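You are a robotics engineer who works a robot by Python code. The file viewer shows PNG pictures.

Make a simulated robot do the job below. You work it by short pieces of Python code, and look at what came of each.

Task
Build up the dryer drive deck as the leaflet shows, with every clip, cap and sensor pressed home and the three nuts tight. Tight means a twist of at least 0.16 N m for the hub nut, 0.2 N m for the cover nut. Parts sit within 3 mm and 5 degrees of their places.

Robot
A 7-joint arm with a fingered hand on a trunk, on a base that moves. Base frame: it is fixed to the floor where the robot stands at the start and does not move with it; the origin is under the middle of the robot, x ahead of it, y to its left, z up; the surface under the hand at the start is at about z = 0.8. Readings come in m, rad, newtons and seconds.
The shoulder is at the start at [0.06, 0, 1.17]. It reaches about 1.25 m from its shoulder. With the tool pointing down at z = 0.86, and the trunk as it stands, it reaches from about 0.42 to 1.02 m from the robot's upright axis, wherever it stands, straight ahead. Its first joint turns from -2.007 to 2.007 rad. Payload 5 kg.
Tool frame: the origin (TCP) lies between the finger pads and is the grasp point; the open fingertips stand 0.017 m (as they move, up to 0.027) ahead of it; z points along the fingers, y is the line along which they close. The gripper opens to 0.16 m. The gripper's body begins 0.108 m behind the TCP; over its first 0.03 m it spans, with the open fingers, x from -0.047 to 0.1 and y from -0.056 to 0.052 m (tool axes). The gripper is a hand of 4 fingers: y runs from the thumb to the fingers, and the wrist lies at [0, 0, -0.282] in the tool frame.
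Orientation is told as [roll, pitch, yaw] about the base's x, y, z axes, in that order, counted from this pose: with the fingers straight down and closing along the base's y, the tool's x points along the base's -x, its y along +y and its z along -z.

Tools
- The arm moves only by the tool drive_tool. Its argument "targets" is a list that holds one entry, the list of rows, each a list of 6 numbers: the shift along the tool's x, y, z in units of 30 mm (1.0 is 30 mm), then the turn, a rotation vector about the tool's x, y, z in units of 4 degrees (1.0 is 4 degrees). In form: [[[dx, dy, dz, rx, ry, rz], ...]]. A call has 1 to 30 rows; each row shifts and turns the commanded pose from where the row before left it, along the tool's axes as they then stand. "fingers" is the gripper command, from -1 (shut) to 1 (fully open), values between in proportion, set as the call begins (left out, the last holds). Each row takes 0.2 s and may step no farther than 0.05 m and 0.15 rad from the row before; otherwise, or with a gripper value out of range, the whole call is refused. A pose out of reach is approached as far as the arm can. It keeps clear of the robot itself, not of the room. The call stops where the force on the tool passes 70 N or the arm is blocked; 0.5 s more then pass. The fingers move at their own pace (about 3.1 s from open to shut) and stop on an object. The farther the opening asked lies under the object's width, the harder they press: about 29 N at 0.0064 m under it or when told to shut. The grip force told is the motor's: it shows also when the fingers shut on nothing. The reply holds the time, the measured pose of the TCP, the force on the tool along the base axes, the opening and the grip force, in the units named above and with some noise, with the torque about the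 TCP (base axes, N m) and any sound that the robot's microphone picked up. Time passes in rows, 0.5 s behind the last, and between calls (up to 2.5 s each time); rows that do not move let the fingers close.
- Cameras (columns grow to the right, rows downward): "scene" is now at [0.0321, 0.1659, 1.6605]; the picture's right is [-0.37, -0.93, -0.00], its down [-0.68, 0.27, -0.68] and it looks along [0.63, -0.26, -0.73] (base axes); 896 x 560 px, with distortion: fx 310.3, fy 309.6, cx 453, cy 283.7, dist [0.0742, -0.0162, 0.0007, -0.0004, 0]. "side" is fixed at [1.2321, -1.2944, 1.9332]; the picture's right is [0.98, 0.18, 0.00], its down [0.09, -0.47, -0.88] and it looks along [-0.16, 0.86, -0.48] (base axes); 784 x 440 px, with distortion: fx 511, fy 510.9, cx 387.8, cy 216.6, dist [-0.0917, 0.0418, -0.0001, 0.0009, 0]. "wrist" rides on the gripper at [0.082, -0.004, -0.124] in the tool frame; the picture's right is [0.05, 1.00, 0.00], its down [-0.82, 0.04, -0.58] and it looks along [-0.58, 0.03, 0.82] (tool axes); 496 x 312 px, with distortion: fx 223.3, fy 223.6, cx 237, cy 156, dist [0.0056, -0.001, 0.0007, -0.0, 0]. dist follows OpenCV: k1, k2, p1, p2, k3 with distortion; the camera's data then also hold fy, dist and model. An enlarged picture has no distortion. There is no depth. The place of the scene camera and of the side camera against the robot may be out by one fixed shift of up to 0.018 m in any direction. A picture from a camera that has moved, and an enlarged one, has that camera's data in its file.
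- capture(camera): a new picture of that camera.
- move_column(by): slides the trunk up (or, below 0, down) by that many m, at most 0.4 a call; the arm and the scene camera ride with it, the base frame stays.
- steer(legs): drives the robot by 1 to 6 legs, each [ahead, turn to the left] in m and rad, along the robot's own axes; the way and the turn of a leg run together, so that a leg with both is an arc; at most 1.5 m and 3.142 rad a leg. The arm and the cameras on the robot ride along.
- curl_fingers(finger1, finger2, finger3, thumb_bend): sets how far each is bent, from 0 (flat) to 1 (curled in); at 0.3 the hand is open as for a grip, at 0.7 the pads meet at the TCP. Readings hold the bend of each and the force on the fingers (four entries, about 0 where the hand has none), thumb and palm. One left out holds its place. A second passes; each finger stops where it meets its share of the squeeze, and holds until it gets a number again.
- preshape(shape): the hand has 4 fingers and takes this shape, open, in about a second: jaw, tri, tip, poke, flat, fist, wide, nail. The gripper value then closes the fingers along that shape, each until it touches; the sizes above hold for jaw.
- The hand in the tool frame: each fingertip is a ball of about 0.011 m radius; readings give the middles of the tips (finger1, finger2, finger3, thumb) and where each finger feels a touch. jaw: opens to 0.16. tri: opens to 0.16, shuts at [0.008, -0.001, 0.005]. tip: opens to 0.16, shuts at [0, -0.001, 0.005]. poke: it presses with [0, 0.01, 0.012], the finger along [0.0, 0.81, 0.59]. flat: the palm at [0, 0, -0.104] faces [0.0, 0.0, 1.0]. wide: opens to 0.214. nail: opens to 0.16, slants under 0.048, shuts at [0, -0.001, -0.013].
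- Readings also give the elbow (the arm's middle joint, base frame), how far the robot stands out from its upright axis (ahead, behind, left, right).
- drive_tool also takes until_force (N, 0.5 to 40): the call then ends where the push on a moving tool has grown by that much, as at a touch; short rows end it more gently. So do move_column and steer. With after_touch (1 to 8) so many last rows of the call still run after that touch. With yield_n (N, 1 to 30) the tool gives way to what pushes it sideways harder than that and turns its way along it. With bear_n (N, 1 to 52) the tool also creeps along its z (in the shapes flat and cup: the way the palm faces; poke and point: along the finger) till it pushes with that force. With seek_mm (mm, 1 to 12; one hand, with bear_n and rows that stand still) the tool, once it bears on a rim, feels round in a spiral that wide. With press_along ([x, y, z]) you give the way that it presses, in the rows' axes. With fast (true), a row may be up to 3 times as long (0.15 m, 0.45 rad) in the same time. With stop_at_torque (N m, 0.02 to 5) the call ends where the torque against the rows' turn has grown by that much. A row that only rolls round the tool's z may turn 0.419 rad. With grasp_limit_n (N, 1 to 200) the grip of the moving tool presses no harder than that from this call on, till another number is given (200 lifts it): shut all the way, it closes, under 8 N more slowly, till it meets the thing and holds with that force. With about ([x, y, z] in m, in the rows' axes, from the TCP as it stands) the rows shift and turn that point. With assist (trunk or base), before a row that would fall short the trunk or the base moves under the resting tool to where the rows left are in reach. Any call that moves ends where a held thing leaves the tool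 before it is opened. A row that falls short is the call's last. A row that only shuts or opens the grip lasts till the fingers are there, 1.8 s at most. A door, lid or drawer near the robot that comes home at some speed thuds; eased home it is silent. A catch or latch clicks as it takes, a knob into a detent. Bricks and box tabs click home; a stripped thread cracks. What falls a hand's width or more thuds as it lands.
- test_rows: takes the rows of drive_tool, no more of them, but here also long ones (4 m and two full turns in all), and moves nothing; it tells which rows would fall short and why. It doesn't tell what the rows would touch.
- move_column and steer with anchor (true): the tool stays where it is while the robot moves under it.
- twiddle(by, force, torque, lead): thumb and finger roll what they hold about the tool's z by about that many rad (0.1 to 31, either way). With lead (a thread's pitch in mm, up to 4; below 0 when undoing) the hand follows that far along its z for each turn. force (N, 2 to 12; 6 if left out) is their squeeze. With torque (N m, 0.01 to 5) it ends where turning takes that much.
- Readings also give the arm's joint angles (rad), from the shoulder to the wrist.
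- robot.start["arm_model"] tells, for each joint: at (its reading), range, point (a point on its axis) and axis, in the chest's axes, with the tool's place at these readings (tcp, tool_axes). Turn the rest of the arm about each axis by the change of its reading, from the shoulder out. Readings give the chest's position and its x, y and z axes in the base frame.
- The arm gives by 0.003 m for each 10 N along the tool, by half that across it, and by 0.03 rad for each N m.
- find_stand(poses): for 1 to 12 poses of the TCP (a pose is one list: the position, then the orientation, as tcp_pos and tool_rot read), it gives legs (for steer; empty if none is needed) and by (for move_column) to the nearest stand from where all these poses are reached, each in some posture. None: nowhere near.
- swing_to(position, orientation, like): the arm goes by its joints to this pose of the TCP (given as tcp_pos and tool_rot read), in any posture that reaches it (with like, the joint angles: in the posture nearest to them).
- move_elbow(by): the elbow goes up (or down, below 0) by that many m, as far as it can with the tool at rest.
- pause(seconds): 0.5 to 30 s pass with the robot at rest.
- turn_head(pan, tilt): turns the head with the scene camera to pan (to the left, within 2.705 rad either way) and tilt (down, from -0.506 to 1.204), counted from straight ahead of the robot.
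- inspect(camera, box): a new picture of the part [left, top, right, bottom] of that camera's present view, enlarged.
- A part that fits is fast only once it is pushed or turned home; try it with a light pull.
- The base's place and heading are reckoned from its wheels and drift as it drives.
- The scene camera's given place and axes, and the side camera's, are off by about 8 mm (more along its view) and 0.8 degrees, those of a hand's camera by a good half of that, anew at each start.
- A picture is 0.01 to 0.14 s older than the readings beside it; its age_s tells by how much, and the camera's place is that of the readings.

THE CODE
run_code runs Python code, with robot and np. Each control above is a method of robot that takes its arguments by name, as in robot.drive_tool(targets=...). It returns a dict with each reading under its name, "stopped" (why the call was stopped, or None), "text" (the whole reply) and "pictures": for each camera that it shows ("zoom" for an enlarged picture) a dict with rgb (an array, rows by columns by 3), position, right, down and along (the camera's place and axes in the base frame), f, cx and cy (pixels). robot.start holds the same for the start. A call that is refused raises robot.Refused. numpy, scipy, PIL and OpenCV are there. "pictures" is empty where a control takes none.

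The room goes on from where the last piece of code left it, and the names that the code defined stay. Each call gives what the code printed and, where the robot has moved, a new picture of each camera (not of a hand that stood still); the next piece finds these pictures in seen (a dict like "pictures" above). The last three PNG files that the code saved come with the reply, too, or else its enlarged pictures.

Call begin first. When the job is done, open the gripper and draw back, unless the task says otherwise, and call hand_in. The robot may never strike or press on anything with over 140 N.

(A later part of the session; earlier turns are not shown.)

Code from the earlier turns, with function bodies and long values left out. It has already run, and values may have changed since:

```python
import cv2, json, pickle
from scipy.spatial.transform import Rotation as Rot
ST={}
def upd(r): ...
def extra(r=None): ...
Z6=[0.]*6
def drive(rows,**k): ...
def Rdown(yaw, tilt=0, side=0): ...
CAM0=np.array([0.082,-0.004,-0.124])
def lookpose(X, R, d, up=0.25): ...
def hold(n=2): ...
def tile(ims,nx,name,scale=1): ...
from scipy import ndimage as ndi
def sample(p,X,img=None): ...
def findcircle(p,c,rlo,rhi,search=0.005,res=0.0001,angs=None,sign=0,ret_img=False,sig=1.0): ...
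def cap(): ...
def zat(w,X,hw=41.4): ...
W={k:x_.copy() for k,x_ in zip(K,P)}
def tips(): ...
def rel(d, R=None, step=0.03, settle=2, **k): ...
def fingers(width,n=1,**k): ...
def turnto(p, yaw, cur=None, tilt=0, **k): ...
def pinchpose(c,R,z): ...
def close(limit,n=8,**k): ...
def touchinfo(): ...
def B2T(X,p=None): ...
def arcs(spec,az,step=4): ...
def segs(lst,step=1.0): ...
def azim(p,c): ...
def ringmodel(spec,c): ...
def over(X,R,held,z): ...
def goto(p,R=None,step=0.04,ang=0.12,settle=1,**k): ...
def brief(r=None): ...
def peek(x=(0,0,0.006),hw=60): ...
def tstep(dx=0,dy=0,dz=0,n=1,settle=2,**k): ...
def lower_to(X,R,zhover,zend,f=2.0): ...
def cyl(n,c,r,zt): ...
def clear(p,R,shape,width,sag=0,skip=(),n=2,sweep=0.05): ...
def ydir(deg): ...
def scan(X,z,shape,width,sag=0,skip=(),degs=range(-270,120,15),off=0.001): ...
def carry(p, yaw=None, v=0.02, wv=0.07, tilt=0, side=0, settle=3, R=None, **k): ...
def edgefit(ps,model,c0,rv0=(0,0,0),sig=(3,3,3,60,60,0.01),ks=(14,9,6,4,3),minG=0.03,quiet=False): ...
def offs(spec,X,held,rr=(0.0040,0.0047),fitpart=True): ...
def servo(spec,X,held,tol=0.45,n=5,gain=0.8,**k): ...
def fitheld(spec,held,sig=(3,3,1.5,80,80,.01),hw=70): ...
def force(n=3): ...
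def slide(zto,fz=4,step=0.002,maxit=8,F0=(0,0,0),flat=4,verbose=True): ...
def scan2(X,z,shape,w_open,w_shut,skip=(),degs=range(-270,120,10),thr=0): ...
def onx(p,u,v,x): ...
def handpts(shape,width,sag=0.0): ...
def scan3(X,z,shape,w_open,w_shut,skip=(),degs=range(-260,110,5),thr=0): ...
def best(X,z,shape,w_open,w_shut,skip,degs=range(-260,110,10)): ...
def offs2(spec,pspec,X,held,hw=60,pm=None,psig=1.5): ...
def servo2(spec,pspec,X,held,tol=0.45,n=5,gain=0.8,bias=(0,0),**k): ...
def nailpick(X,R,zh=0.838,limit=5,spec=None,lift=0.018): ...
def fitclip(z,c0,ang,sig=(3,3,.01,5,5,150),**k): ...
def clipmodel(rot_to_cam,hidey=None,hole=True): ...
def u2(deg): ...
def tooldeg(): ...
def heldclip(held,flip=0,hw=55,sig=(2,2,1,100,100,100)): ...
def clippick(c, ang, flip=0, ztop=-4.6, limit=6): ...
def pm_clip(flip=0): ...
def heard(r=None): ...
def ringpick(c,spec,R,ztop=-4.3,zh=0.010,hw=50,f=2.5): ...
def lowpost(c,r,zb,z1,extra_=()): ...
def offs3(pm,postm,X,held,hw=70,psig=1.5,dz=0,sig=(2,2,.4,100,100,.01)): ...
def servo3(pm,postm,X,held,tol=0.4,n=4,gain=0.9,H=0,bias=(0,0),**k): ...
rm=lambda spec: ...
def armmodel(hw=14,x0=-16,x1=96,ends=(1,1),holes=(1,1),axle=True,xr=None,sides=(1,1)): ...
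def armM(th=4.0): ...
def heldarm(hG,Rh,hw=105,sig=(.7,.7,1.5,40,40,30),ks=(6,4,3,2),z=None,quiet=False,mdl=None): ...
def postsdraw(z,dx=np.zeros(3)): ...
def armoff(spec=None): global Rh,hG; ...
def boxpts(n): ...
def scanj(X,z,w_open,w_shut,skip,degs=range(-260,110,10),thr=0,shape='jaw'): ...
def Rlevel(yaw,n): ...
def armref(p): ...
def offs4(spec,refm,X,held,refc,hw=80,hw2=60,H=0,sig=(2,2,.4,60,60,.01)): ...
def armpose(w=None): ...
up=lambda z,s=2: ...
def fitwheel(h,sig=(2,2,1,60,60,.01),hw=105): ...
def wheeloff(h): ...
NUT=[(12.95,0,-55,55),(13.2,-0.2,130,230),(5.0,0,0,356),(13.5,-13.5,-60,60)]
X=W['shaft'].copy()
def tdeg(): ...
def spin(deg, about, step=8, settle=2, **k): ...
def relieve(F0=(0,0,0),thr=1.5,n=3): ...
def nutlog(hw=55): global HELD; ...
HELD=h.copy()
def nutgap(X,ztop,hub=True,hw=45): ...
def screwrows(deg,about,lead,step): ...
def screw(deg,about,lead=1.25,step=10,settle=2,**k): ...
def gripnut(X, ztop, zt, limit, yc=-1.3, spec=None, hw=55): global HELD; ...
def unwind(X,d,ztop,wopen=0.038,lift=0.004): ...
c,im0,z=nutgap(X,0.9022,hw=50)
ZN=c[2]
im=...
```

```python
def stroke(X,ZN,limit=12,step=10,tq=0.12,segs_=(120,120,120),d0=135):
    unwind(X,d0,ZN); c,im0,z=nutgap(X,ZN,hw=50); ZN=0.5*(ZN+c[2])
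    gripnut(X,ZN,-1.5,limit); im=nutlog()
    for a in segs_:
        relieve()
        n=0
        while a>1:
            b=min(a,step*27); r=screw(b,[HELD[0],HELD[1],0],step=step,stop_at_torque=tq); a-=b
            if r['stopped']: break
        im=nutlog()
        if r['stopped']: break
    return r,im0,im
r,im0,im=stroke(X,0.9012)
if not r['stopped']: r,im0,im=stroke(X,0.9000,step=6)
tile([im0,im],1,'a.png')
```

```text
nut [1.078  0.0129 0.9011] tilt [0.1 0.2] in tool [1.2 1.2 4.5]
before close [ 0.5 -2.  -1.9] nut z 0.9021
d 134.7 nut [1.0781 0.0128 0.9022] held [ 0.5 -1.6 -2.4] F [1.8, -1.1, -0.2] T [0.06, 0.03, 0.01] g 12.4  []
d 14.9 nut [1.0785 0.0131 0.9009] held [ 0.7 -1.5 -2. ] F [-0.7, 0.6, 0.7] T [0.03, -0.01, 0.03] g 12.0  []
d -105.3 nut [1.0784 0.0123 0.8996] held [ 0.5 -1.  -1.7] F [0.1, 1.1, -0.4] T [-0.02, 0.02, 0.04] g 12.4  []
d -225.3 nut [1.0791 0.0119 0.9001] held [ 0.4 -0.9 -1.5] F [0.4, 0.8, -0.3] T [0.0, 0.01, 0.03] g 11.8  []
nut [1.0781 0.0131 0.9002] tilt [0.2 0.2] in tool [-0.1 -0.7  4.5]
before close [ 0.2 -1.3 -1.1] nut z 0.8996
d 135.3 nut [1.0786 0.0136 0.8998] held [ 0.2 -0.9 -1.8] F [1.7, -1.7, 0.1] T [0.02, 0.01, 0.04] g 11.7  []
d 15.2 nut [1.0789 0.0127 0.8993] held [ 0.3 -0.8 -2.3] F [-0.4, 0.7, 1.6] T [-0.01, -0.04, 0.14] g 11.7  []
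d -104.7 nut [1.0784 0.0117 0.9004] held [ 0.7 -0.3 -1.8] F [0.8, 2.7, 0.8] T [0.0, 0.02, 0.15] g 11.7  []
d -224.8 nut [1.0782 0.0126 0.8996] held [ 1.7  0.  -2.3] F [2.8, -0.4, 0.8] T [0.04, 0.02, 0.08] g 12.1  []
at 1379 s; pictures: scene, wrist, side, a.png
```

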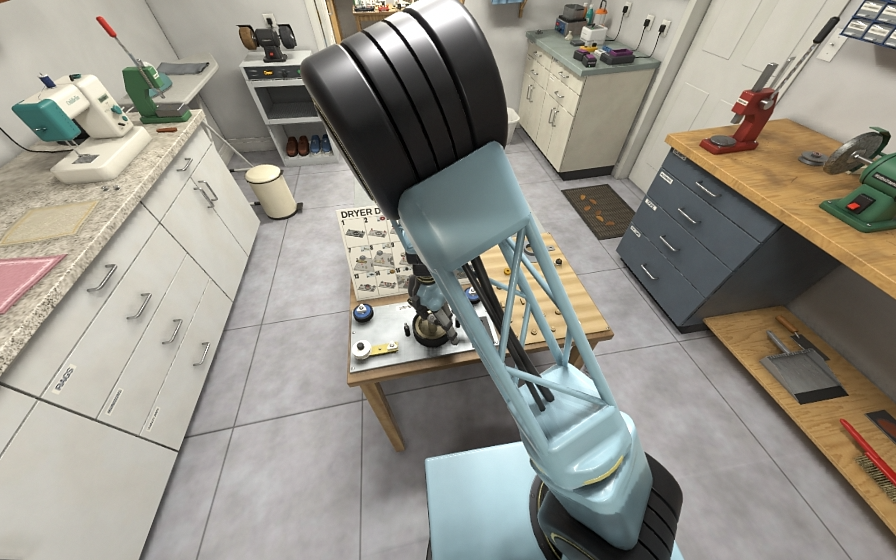

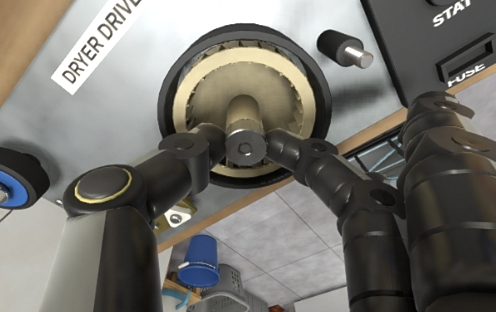

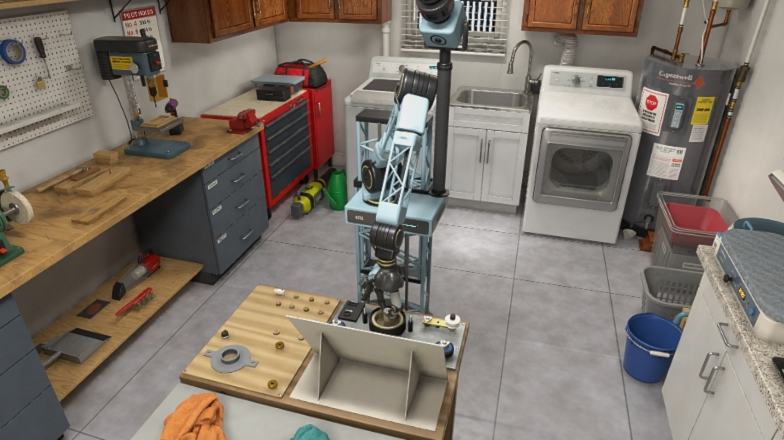

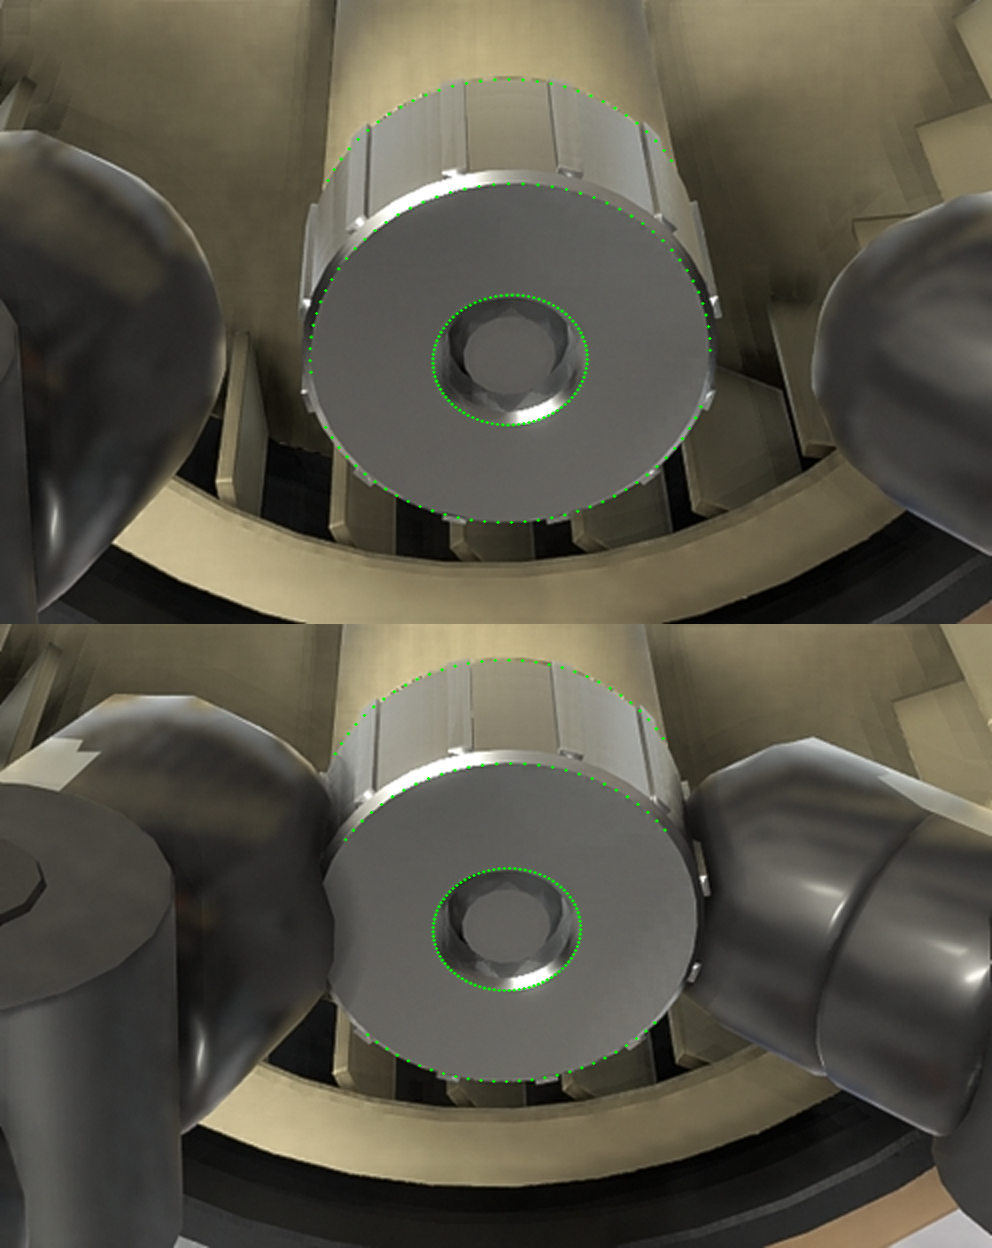

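```python
def torq(n=5):
    T=[];F=[]
    for i in range(n): r=hold(1); T.append(r['ft_torque']); F.append(r['ft_force'])
    return np.mean(T,0),np.mean(F,0)
def ribangle(z,c,nrib=12,r=13.6):
    # phase of the ribs on the side facing the camera, base frame, degrees modulo the pitch
    az=azim(z,c); t=az+np.radians(np.arange(-50,50,0.5)); zs=np.arange(-11,-2.5,1.0)
    P=np.stack([c[0]+r*1e-3*np.cos(t)[None]+0*zs[:,None],c[1]+r*1e-3*np.sin(t)[None]+0*zs[:,None],c[2]+zs[:,None]*1e-3+0*t[None]],-1)
    I=np.nanmean(np.nanmean(sample(z,P),-1),0); g=np.abs(np.gradient(ndi.gaussian_filter1d(I,1))); g=np.sqrt(g)
    ph=np.angle((g*np.exp(1j*nrib*t)).sum())/nrib; return np.degrees(ph)%(360/nrib)
def nutstate(nrib=12):
    global HELD
    z=peek(HELD,55); c0=z['tcp']+z['Rt']@HELD
    c,Rp,ims=edgefit(z,ringmodel(NUT,c0),c0,sig=(1.5,1.5,1,5,5,.01),quiet=True); HELD=B2T(c,z); T,F=torq(4)
    print('d',round(tdeg(),1),'rib',round(ribangle(z,c,nrib),1),'nut z',round(c[2],4),'held',np.round(HELD*1e3,1),'Tz',round(T[2],3),'F',np.round(F,1),'g',ST['r']['grasp_force'],heard()); return T[2],ims[0]
unwind(X,120,0.8997); T0,_=torq(6); print('tare',T0)
gripnut(X,0.8997,-1.5,22); relieve(); tz,im=nutstate(); tips()
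for k in range(6):
    r=screw(6,[HELD[0],HELD[1],0],step=1.5,settle=1,stop_at_torque=0.25); hs=heard(); tz,im=nutstate(); print('    ',hs,(r['stopped'] or '')[:60])
    if tz-T0[2]>0.23: break
tile([im],1,'a.png')
```

```text
tare [-0.0033  0.     -0.0083]
before close [ 0.2 -0.6 -1.8] nut z 0.8993
d 119.9 rib 29.5 nut z 0.8995 held [ 0.2 -0.4 -2. ] Tz -0.035 F [-0.5  0.6  0.2] g 21.6 []
tip w 0.0213 bend [0.26, 0.65, 0.23, 0.64] tips [[0.0304, 0.095, 0.0055], [-0.0002, 0.0203, 0.0065], [-0.0292, 0.101, 0.0024], [0.0002, -0.0235, 0.0044]] ff [0.0, 20.7, 0.0, 0.1, 19.8, 0.0]
d 114.1 rib 3.2 nut z 0.8995 held [ 0.1 -0.4 -1.9] Tz 0.008 F [ 0.8  0.6 -0.4] g 22.4 []
     [] 
d 108.0 rib 4.6 nut z 0.8992 held [-0.2 -0.5 -1.9] Tz 0.112 F [ 0.4 -2.5 -0.2] g 22.0 []
     [] 
d 102.3 rib 2.9 nut z 0.8994 held [ 0.2 -0.6 -1.6] Tz 0.185 F [ 0.1 -2.9  0.1] g 22.2 []
     [] 
d 96.8 rib 29.4 nut z 0.8996 held [ 0.3 -0.7 -1.4] Tz 0.252 F [ 2.4 -3.5  0.2] g 22.3 []
     []
at 1412 s; pictures: scene, wrist, side, a.png
```

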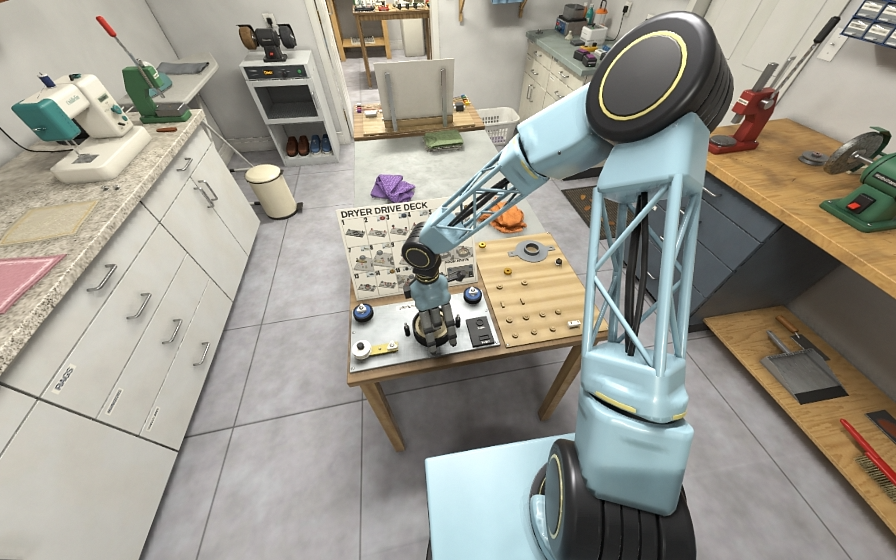

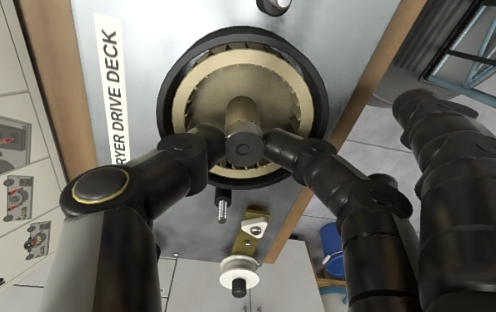

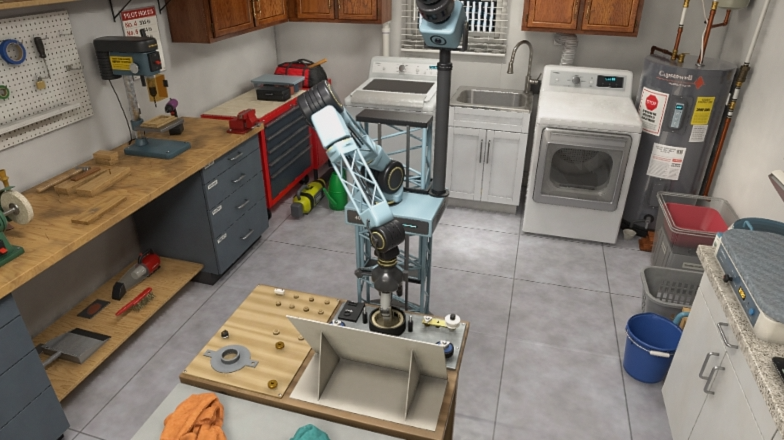

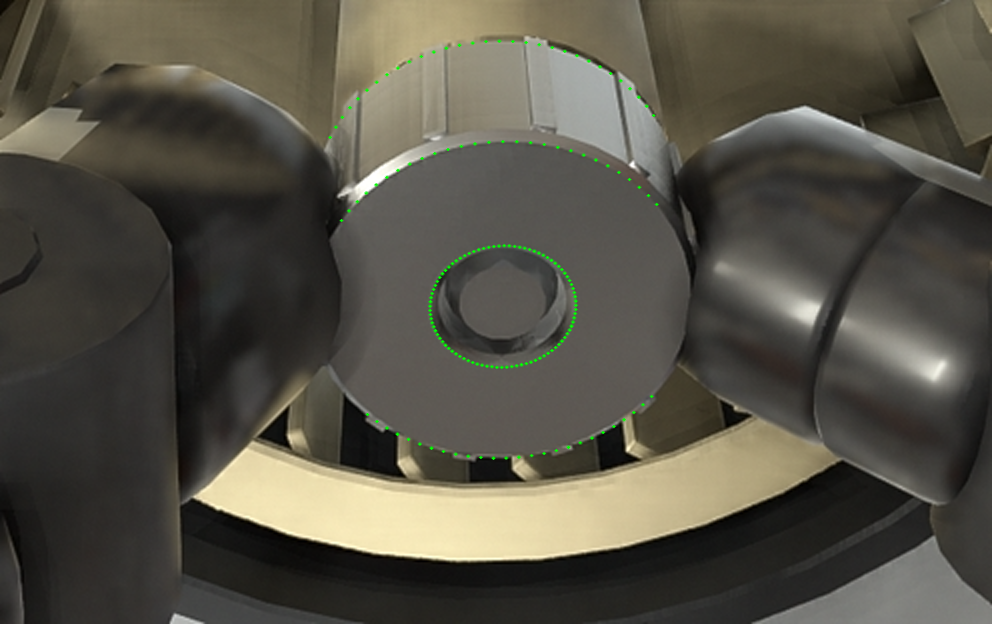

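```python
touchinfo(); tips(); print(relieve(thr=1.2,n=4)); tz,im=nutstate(); touchinfo()
if tz<0.24:
    r=screw(4,[HELD[0],HELD[1],0],step=1,settle=1); print(heard()); print(relieve(thr=1.5,n=2)); tz,im=nutstate()
tile([im],1,'a.png')
```

```text
['touch: [-, [-0.0008, 0.0111, 0.0062], -, [0.0017, -0.0142, 0.004]]']
tip w 0.021 bend [0.26, 0.66, 0.23, 0.64] tips [[0.0304, 0.095, 0.0055], [-0.0002, 0.0203, 0.0065], [-0.0292, 0.101, 0.0024], [0.0002, -0.0228, 0.004]] ff [0.0, 19.8, 0.0, 0.1, 24.0, 0.0]
[ 0.1 -0.2  0.3]
d 96.8 rib 29.5 nut z 0.8994 held [ 0.2 -0.4 -1.6] Tz 0.25 F [ 0.2 -0.4  0.2] g 21.5 []
['touch: [-, [-0.0009, 0.0131, 0.0056], -, [0.0008, -0.0138, 0.0038]]']
at 1417 s; pictures: scene, wrist, side, a.png
```

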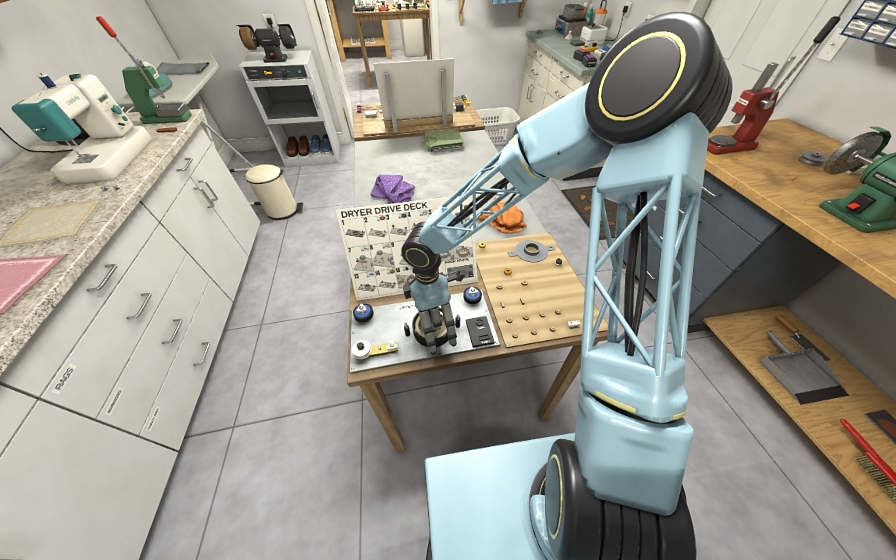

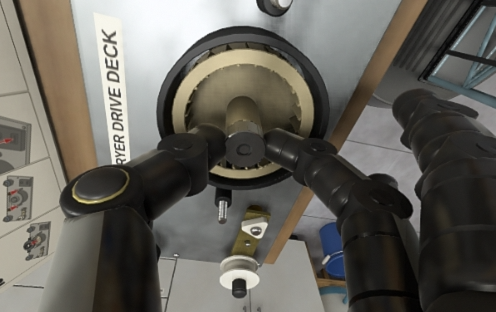

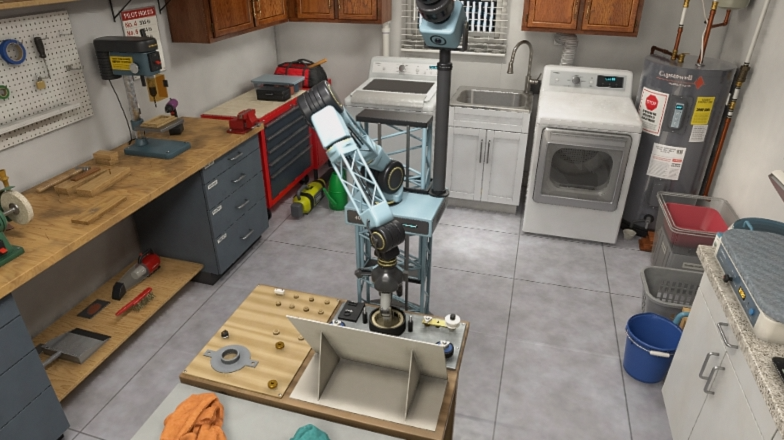

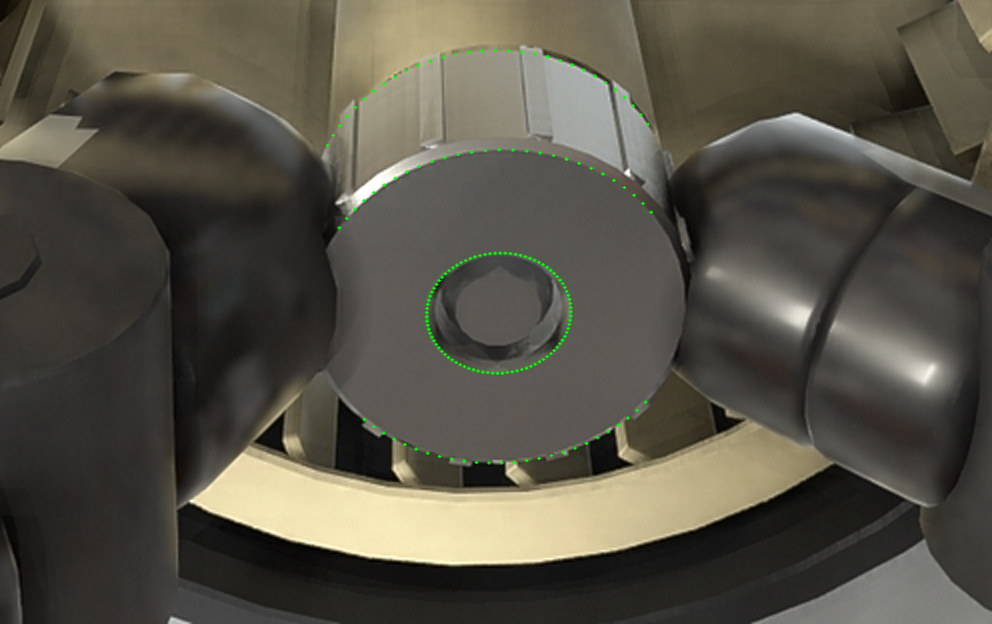

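```python
fingers(0.038,6); print(heard()); c,im0,z=nutgap(X,0.8995,hw=50); print('rib',ribangle(z,c))
rel([0,0,0.06],step=0.015); cyl('nutHD',W['shaft'],0.0135,0.90)
turnto([1.08,0.06,0.99],ydir(-3))
Xl=np.array([X[0],X[1],0.886]); Rl=Rdown(ydir(-3),np.radians(55)); pl=lookpose(Xl,Rl,0.20,0.25); print(pl,clear(pl,Rl,'tip',0.038,0,(),3,0), pl+Rl@CAM0)
assert clear(pl,Rl,'tip',0.038,0,(),1,0)[0][0]>15
goto(pl+[0,0,0.05],Rl,ang=0.08); goto(pl,Rl,step=0.015,settle=3); brief()
w=cap(); z=zat(w,Xl,35); tile([im0,up(z)],1,'a.png')
```

```text
[]
nut [1.0783 0.013  0.9006] tilt [ 0.1 -0. ] in tool [-0.  -0.4 -2.3]
rib 28.940653967761687
[1.0813 0.058  0.9306] [(34.6, 'nutHD', 0), (40.8, 'shaft', 0), (43.4, 'ring', 1)] [1.0851 0.2066 0.9345]
t 1427.6 p [1.0823 0.057  0.984 ] rot [-0.006 -0.588 -1.62 ] F [ 0.6 -0.7  0.3] T [ 0.   -0.03  0.  ] w 0.0391 g 0.0 stop
at 1428 s; pictures: scene, wrist, side, a.png
```

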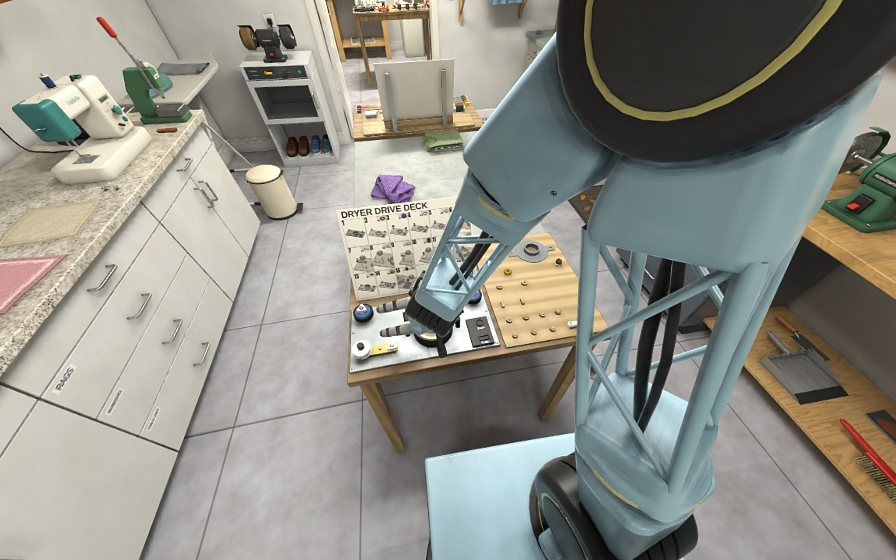

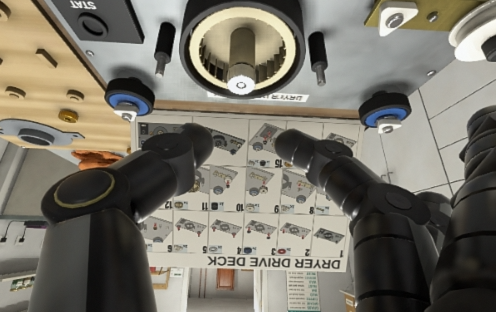

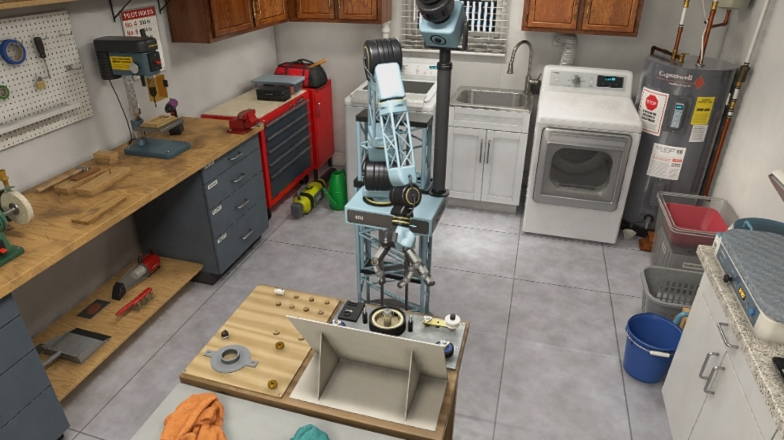

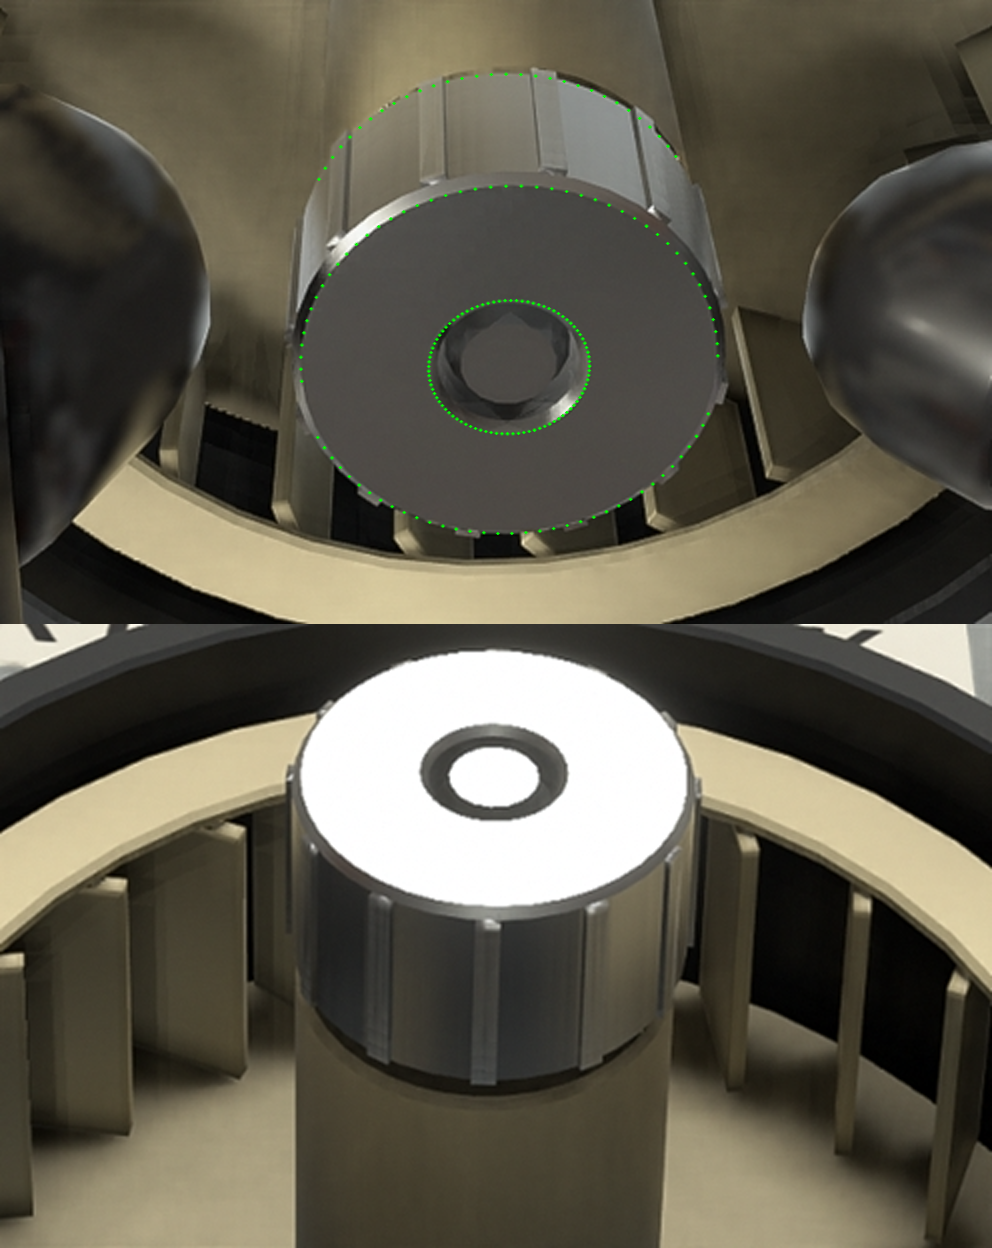

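```python
goto([1.06,0.03,1.0],Rdown(ydir(-3)),ang=0.08); upd(robot.preshape(shape='jaw')); fingers(0.09,6,grasp_limit_n=25)
X=W['cover'].copy(); R=Rdown(ydir(87.2))
turnto([0.75,-0.05,1.0],ydir(87.2)); goto([X[0]-0.02,X[1],0.96],R,settle=3)
w=cap(); z=zat(w,X-[0,0,0.014],130); tile([cv2.resize(z['rgb'],None,fx=2,fy=2,interpolation=cv2.INTER_CUBIC)],1,'a.png')
print(findcircle(z,X,0.027,0.031,res=0.0002)); print(findcircle(z,X,0.020,0.026,res=0.0002)); Xp=X.copy(); Xp[2]=0.832; print(findcircle(z,Xp,0.058,0.066,res=0.0003))
for k in ('earR','earL'): print(W[k],findcircle(z,W[k],0.004,0.0055))
```

```text
(array([ 0.6414, -0.2453,  0.8467]), np.float64(0.028690000000000004), np.float64(0.696394183306086))
(array([ 0.6414, -0.2452,  0.8467]), np.float64(0.02426000000000001), np.float64(0.9443953108791843))
(array([ 0.6409, -0.2452,  0.832 ]), np.float64(0.060115000000000016), np.float64(0.602270105233322))
[ 0.5646 -0.241   0.8317] (array([ 0.5637, -0.2412,  0.8317]), np.float64(0.004715), np.float64(0.4398056095000266))
[ 0.72   -0.2487  0.8325] (array([ 0.7187, -0.2492,  0.8325]), np.float64(0.004929999999999999), np.float64(0.6772418889248049))
at 1439 s; pictures: scene, wrist, side, a.png
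```

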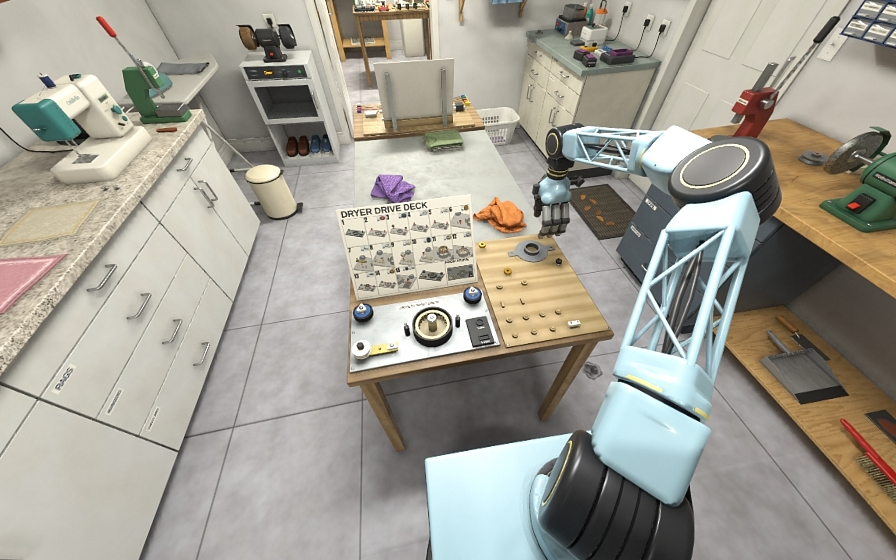

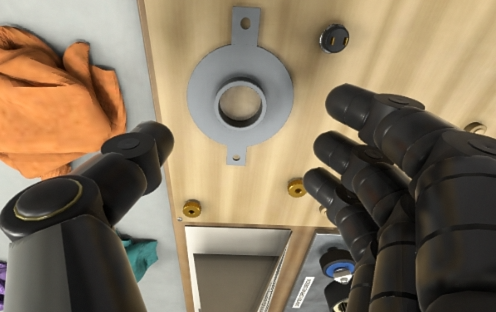

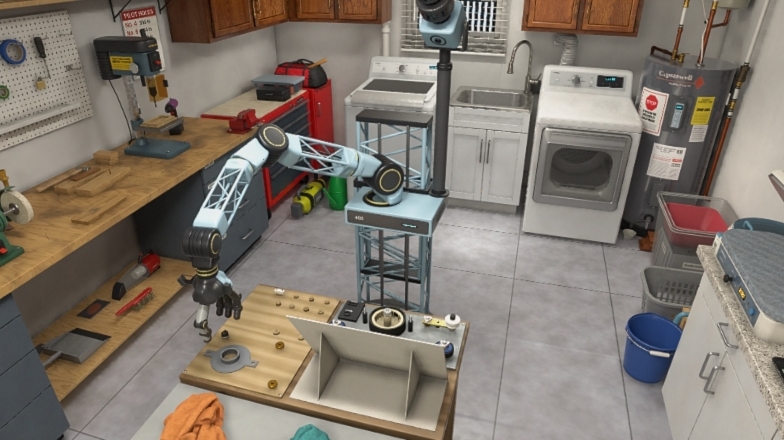

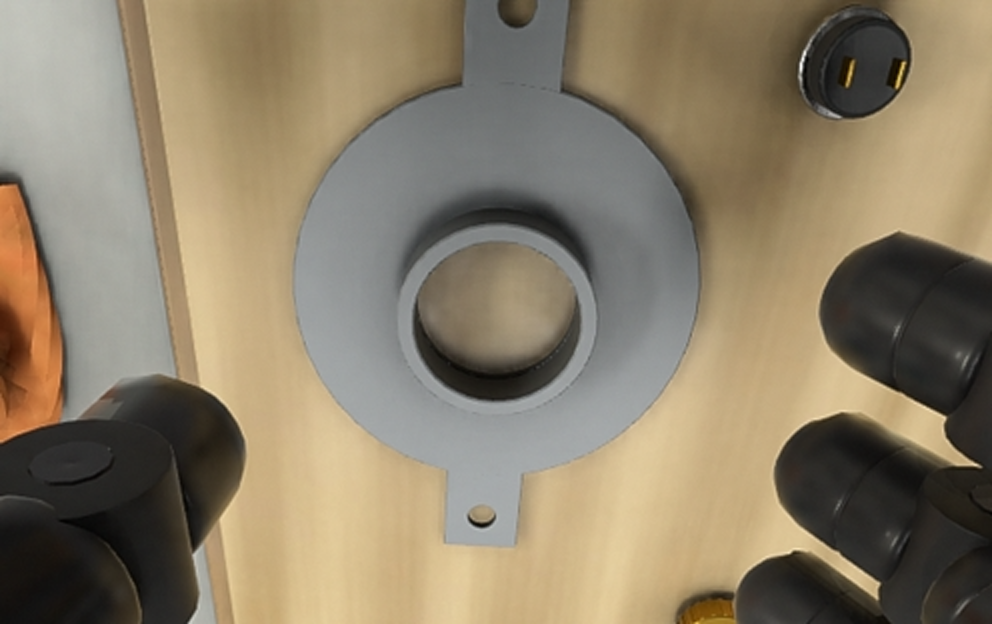

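```python
def covM(full=True):
    L=[arcs([(24.2,0,0,356)],0,4),arcs([(4.8,-15,0,356,78,0),(4.8,-15,0,356,-78,0)],0,8),
       segs([((s_*62,q*13,-15),(s_*90,q*13,-15)) for s_ in(-1,1) for q in(-1,1)]+[((s_*91,-12,-15),(s_*91,12,-15)) for s_ in(-1,1)],1.0)]
    L+=[arcs([(60,-15,15,165),(60,-15,195,345),(28.8,0,0,356)],0,2)] if full else [arcs([(60,-15,195,250),(60,-15,140,165),(28.8,0,170,230)],0,2)]
    return np.vstack([a for a,b in L]),np.vstack([b for a,b in L])
def fitcover(c0,R0,full=True,sig=(2,2,1,2,2,20),ks=(9,6,4,3),w=None):
    w=w or cap(); zs=[zat(w,c0+R0@np.array([-0.05,0,-0.015]),90),zat(w,c0+R0@np.array([0.05,0,-0.010]),70)]
    c,Rp,ims=edgefit(zs,covM(full),c0,rv0=Rot.from_matrix(R0).as_rotvec(),sig=sig,ks=ks,quiet=True)
    print('  cover',np.round(c,4),'bearing',round(np.degrees(np.arctan2(Rp[1,0],Rp[0,0])),2),'up deg',np.round(np.degrees(Rp[:2,2]),2),'in tool',np.round(B2T(c,zs[0])*1e3,1)); return c,Rp,ims,zs
c,Rc,ims,zs=fitcover(np.array([0.6414,-0.2453,0.8467]),Rot.from_euler('z',np.radians(-2.9)).as_matrix(),w=w)
tile(ims,1,'b.png')
X=c.copy(); R=Rdown(np.arctan2(Rc[1,0],Rc[0,0])); ST['yaw']=np.arctan2(Rc[1,0],Rc[0,0])
fingers(0.072,4)
p=pinchpose(X,R,0.849); print(clear(p,R,'jaw',0.072,0,('coverRing','coverPl','coverE'),3))
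goto(pinchpose(X,R,0.88),R,step=0.02,settle=2); lower_to(X,R,0.860,0.845,f=2.5); hold(2)
c,Rc,ims,zs=fitcover(c,Rc,False); tile(ims,1,'a.png')
```

```text
cover [ 0.6414 -0.2451  0.8469] bearing -3.0 up deg [ 0.02 -0.01] in tool [-20.3   0.3 113.4]
[(24.4, 'statP', 2), (77.0, 'nut1', 0), (84.6, 'pedR2', 0)]
t 1447.5 p [ 0.6428 -0.2435  0.8509] rot [ 0.007  0.    -0.052] F [ 0.3  0.3 -0.6] T [ 0.02  0.   -0.01] w 0.0715 g 0.0 stop stopped in row 9: the force on the tool changed by as much as was asked; the commanded pos
['touch: [[0.0307, 0.0466, 0.019], -, -, -]']
err [1.3 0.6]
  cover [ 0.6421 -0.2453  0.8475] bearing -2.91 up deg [ 0.11 -0.01] in tool [ 0.5 -2.2  3.5]
at 1448 s; pictures: scene, wrist, side, b.png, a.png
```

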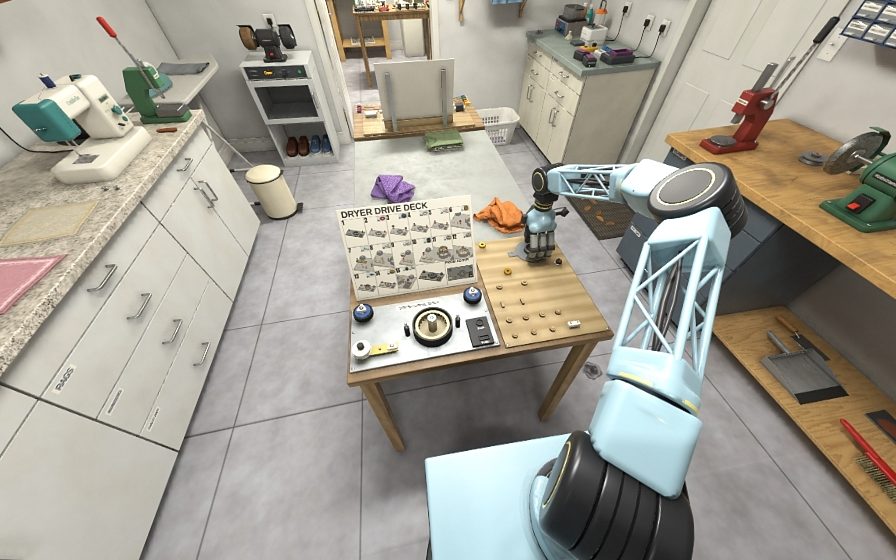

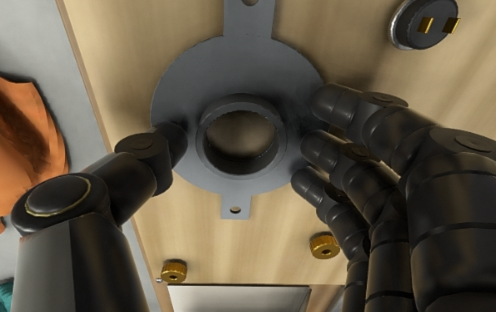

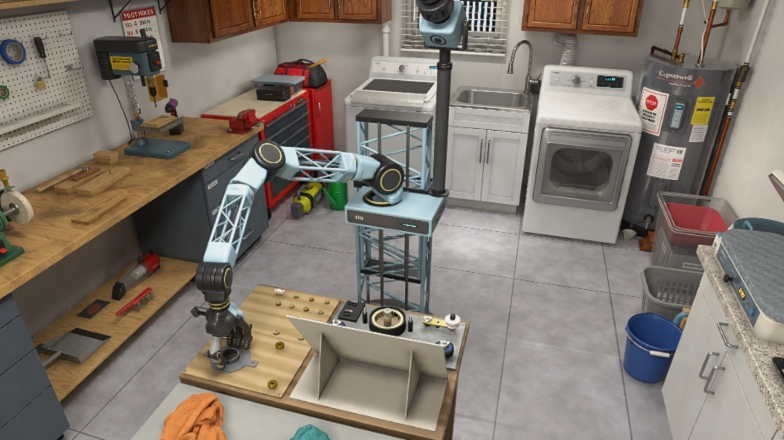

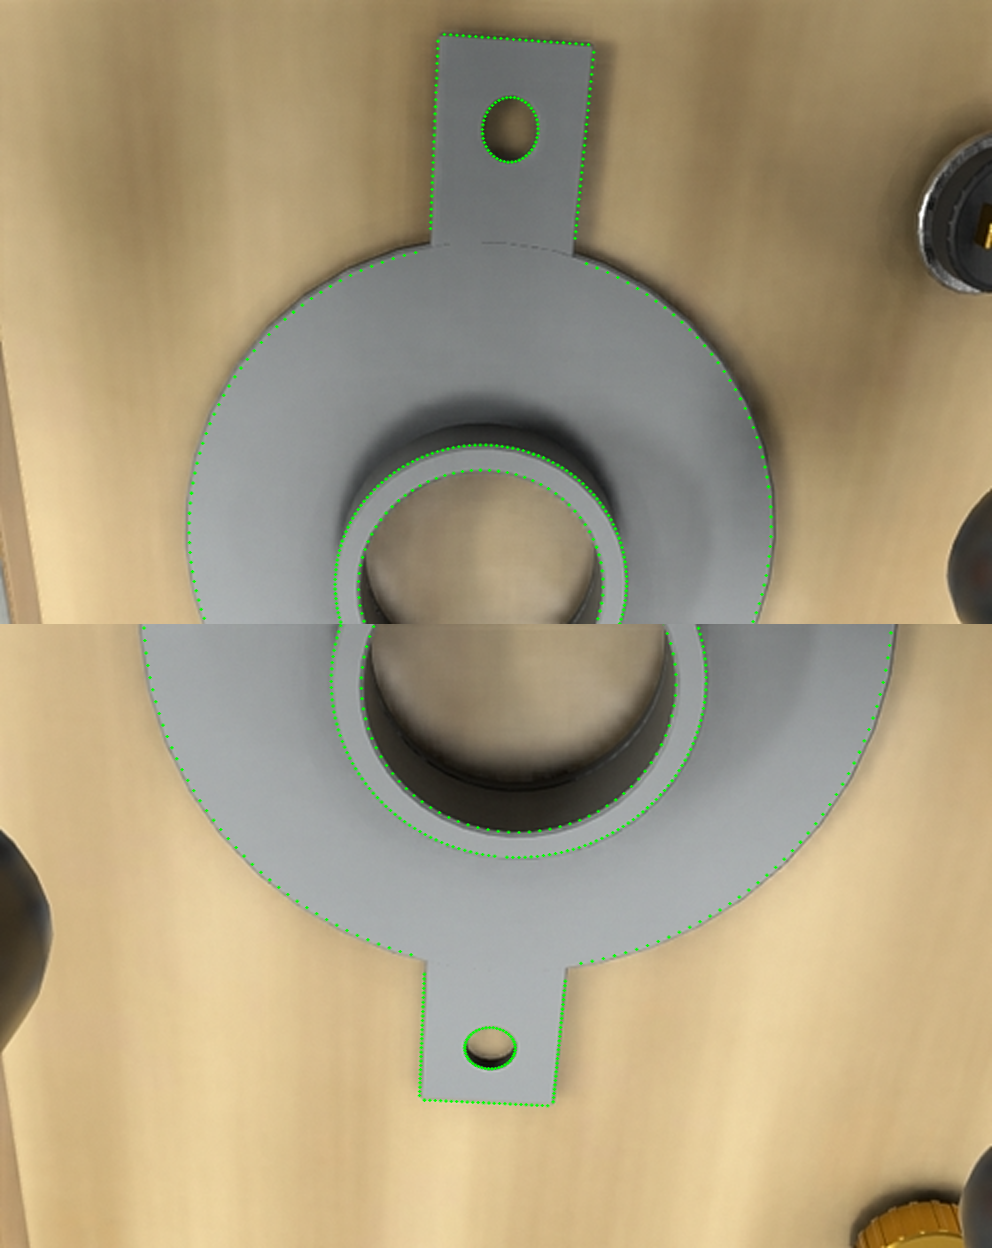

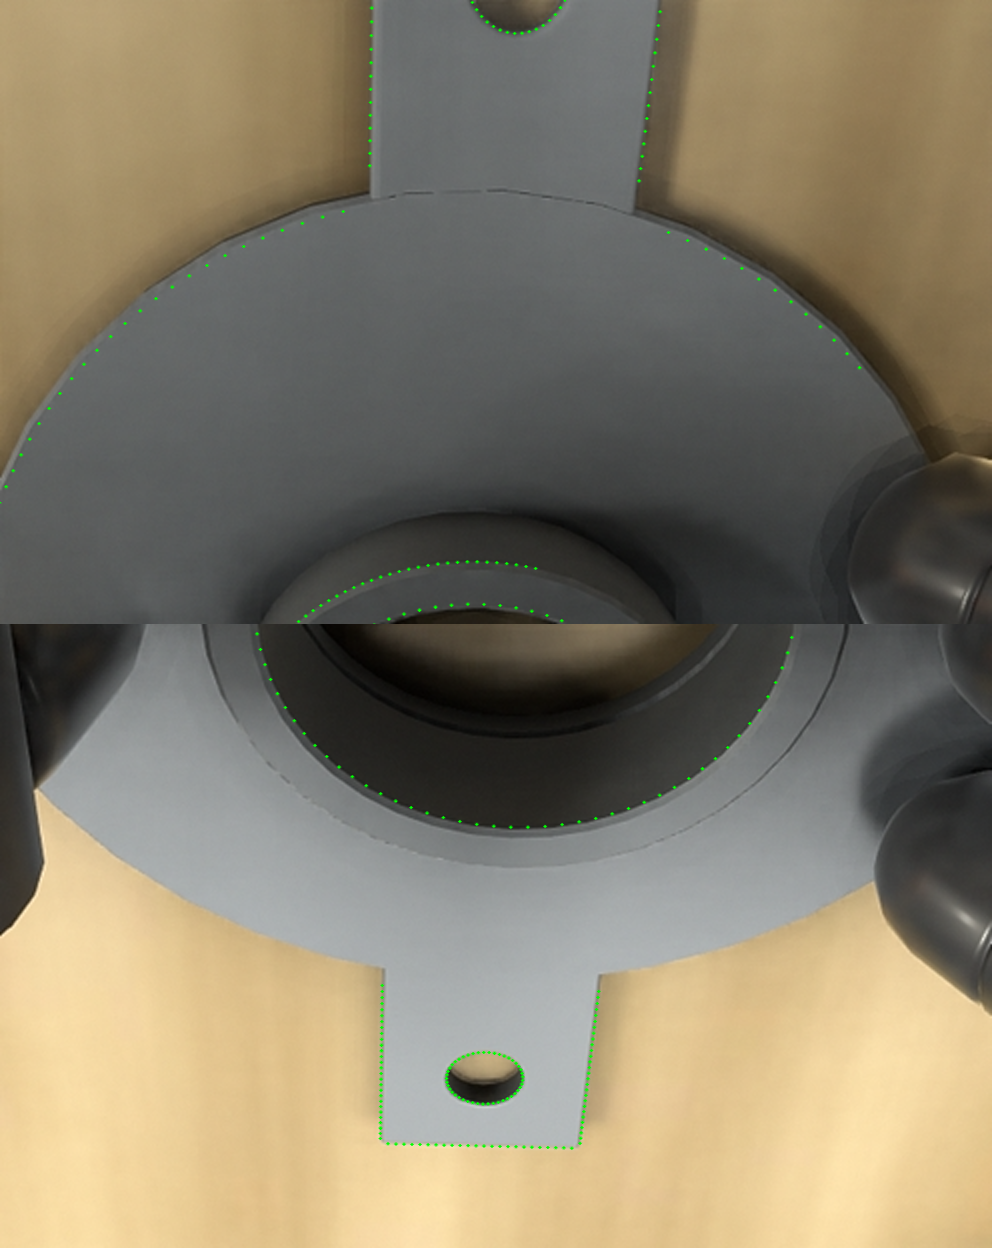

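```python
hC=B2T(c); tstep(hC[0]*1e3,(hC[1]+0.001)*1e3,-1.0,settle=2)
Rt_=Rdown(ST['yaw'],0,np.radians(-1.0)); goto(ST['p'],Rt_,settle=2)
Ft=force()
r=drive([Z6]*4,bear_n=4); touchinfo(); brief()
r=drive([Z6]*10,fingers=-1.0,grasp_limit_n=22,bear_n=4); brief(); tips(); touchinfo()
c,Rc,ims,zs=fitcover(c,Rc,False,sig=(2,2,1,10,10,30)); hC=B2T(c); RhC=ST['R'].T@Rc
def heldcover(sig=(1.5,1.5,1.5,30,30,30)):
    global hC,RhC
    w=cap(); c,Rc,ims,zs=fitcover(w['tcp']+w['Rt']@hC,w['Rt']@RhC,False,sig=sig,w=w); hC=B2T(c,zs[0]); RhC=zs[0]['Rt'].T@Rc; return c,Rc,ims,w
carry(ST['p']+[0,0,0.008],v=0.002); c,Rc,ims,w=heldcover(); tips(); touchinfo()
r=upd(robot.pause(seconds=3)); print(np.array(r['ft_force'])-Ft); c,Rc,ims,w=heldcover(); tile(ims,1,'a.png')
```

```text
['touch: [[0.0305, 0.0472, 0.0184], -, [-0.0266, 0.0476, 0.0185], [0.0028, -0.0536, 0.0179]]']
t 1451.3 p [ 0.641  -0.2438  0.8496] rot [ 0.011 -0.004 -0.052] F [-0.2  0.6  4.6] T [-0.06 -0.01  0.02] w 0.0716 g 0.1 stop 
t 1453.8 p [ 0.6408 -0.2442  0.8496] rot [ 0.011 -0.004 -0.052] F [-0.9 -0.6  3.9] T [-0.2   0.02  0.02] w 0.0438 g 22.2 stop 
jaw w 0.0438 bend [0.65, 0.57, 0.65, 0.56] tips [[0.0296, 0.0197, 0.0059], [0.0004, 0.037, 0.0064], [-0.0298, 0.0195, 0.006], [0.0008, -0.0397, 0.0046]] ff [3.5, 4.1, 4.0, 0.1, 16.1, 0.1]
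['touch: [[0.0242, 0.0141, 0.0063], [0.001, 0.0276, 0.0057], [-0.0243, 0.0148, 0.0062], [0.0011, -0.0345, 0.0085]]']
  cover [ 0.6404 -0.2449  0.8472] bearing -2.97 up deg [0.28 0.05] in tool [ 0.4 -1.   2.6]
  cover [ 0.6406 -0.2445  0.854 ] bearing -2.77 up deg [ 0.15 -0.01] in tool [ 0.7 -1.   2. ]
jaw w 0.0423 bend [0.65, 0.57, 0.65, 0.56] tips [[0.0296, 0.0197, 0.0059], [0.0004, 0.0352, 0.0063], [-0.0298, 0.0195, 0.006], [0.0001, -0.0382, 0.0044]] ff [6.1, 6.9, 6.7, 0.0, 21.9, 0.1]
['touch: [[0.0248, 0.0147, 0.0051], [0.0008, 0.0279, 0.0063], [-0.0247, 0.0137, 0.0056], [-0.0005, -0.0312, 0.0043]]']
[ 0.7  0.9 -1.3]
  cover [ 0.6406 -0.2445  0.854 ] bearing -2.77 up deg [ 0.17 -0.04] in tool [ 0.7 -1.1  1.9]
at 1459 s; pictures: scene, wrist, side, a.png
```

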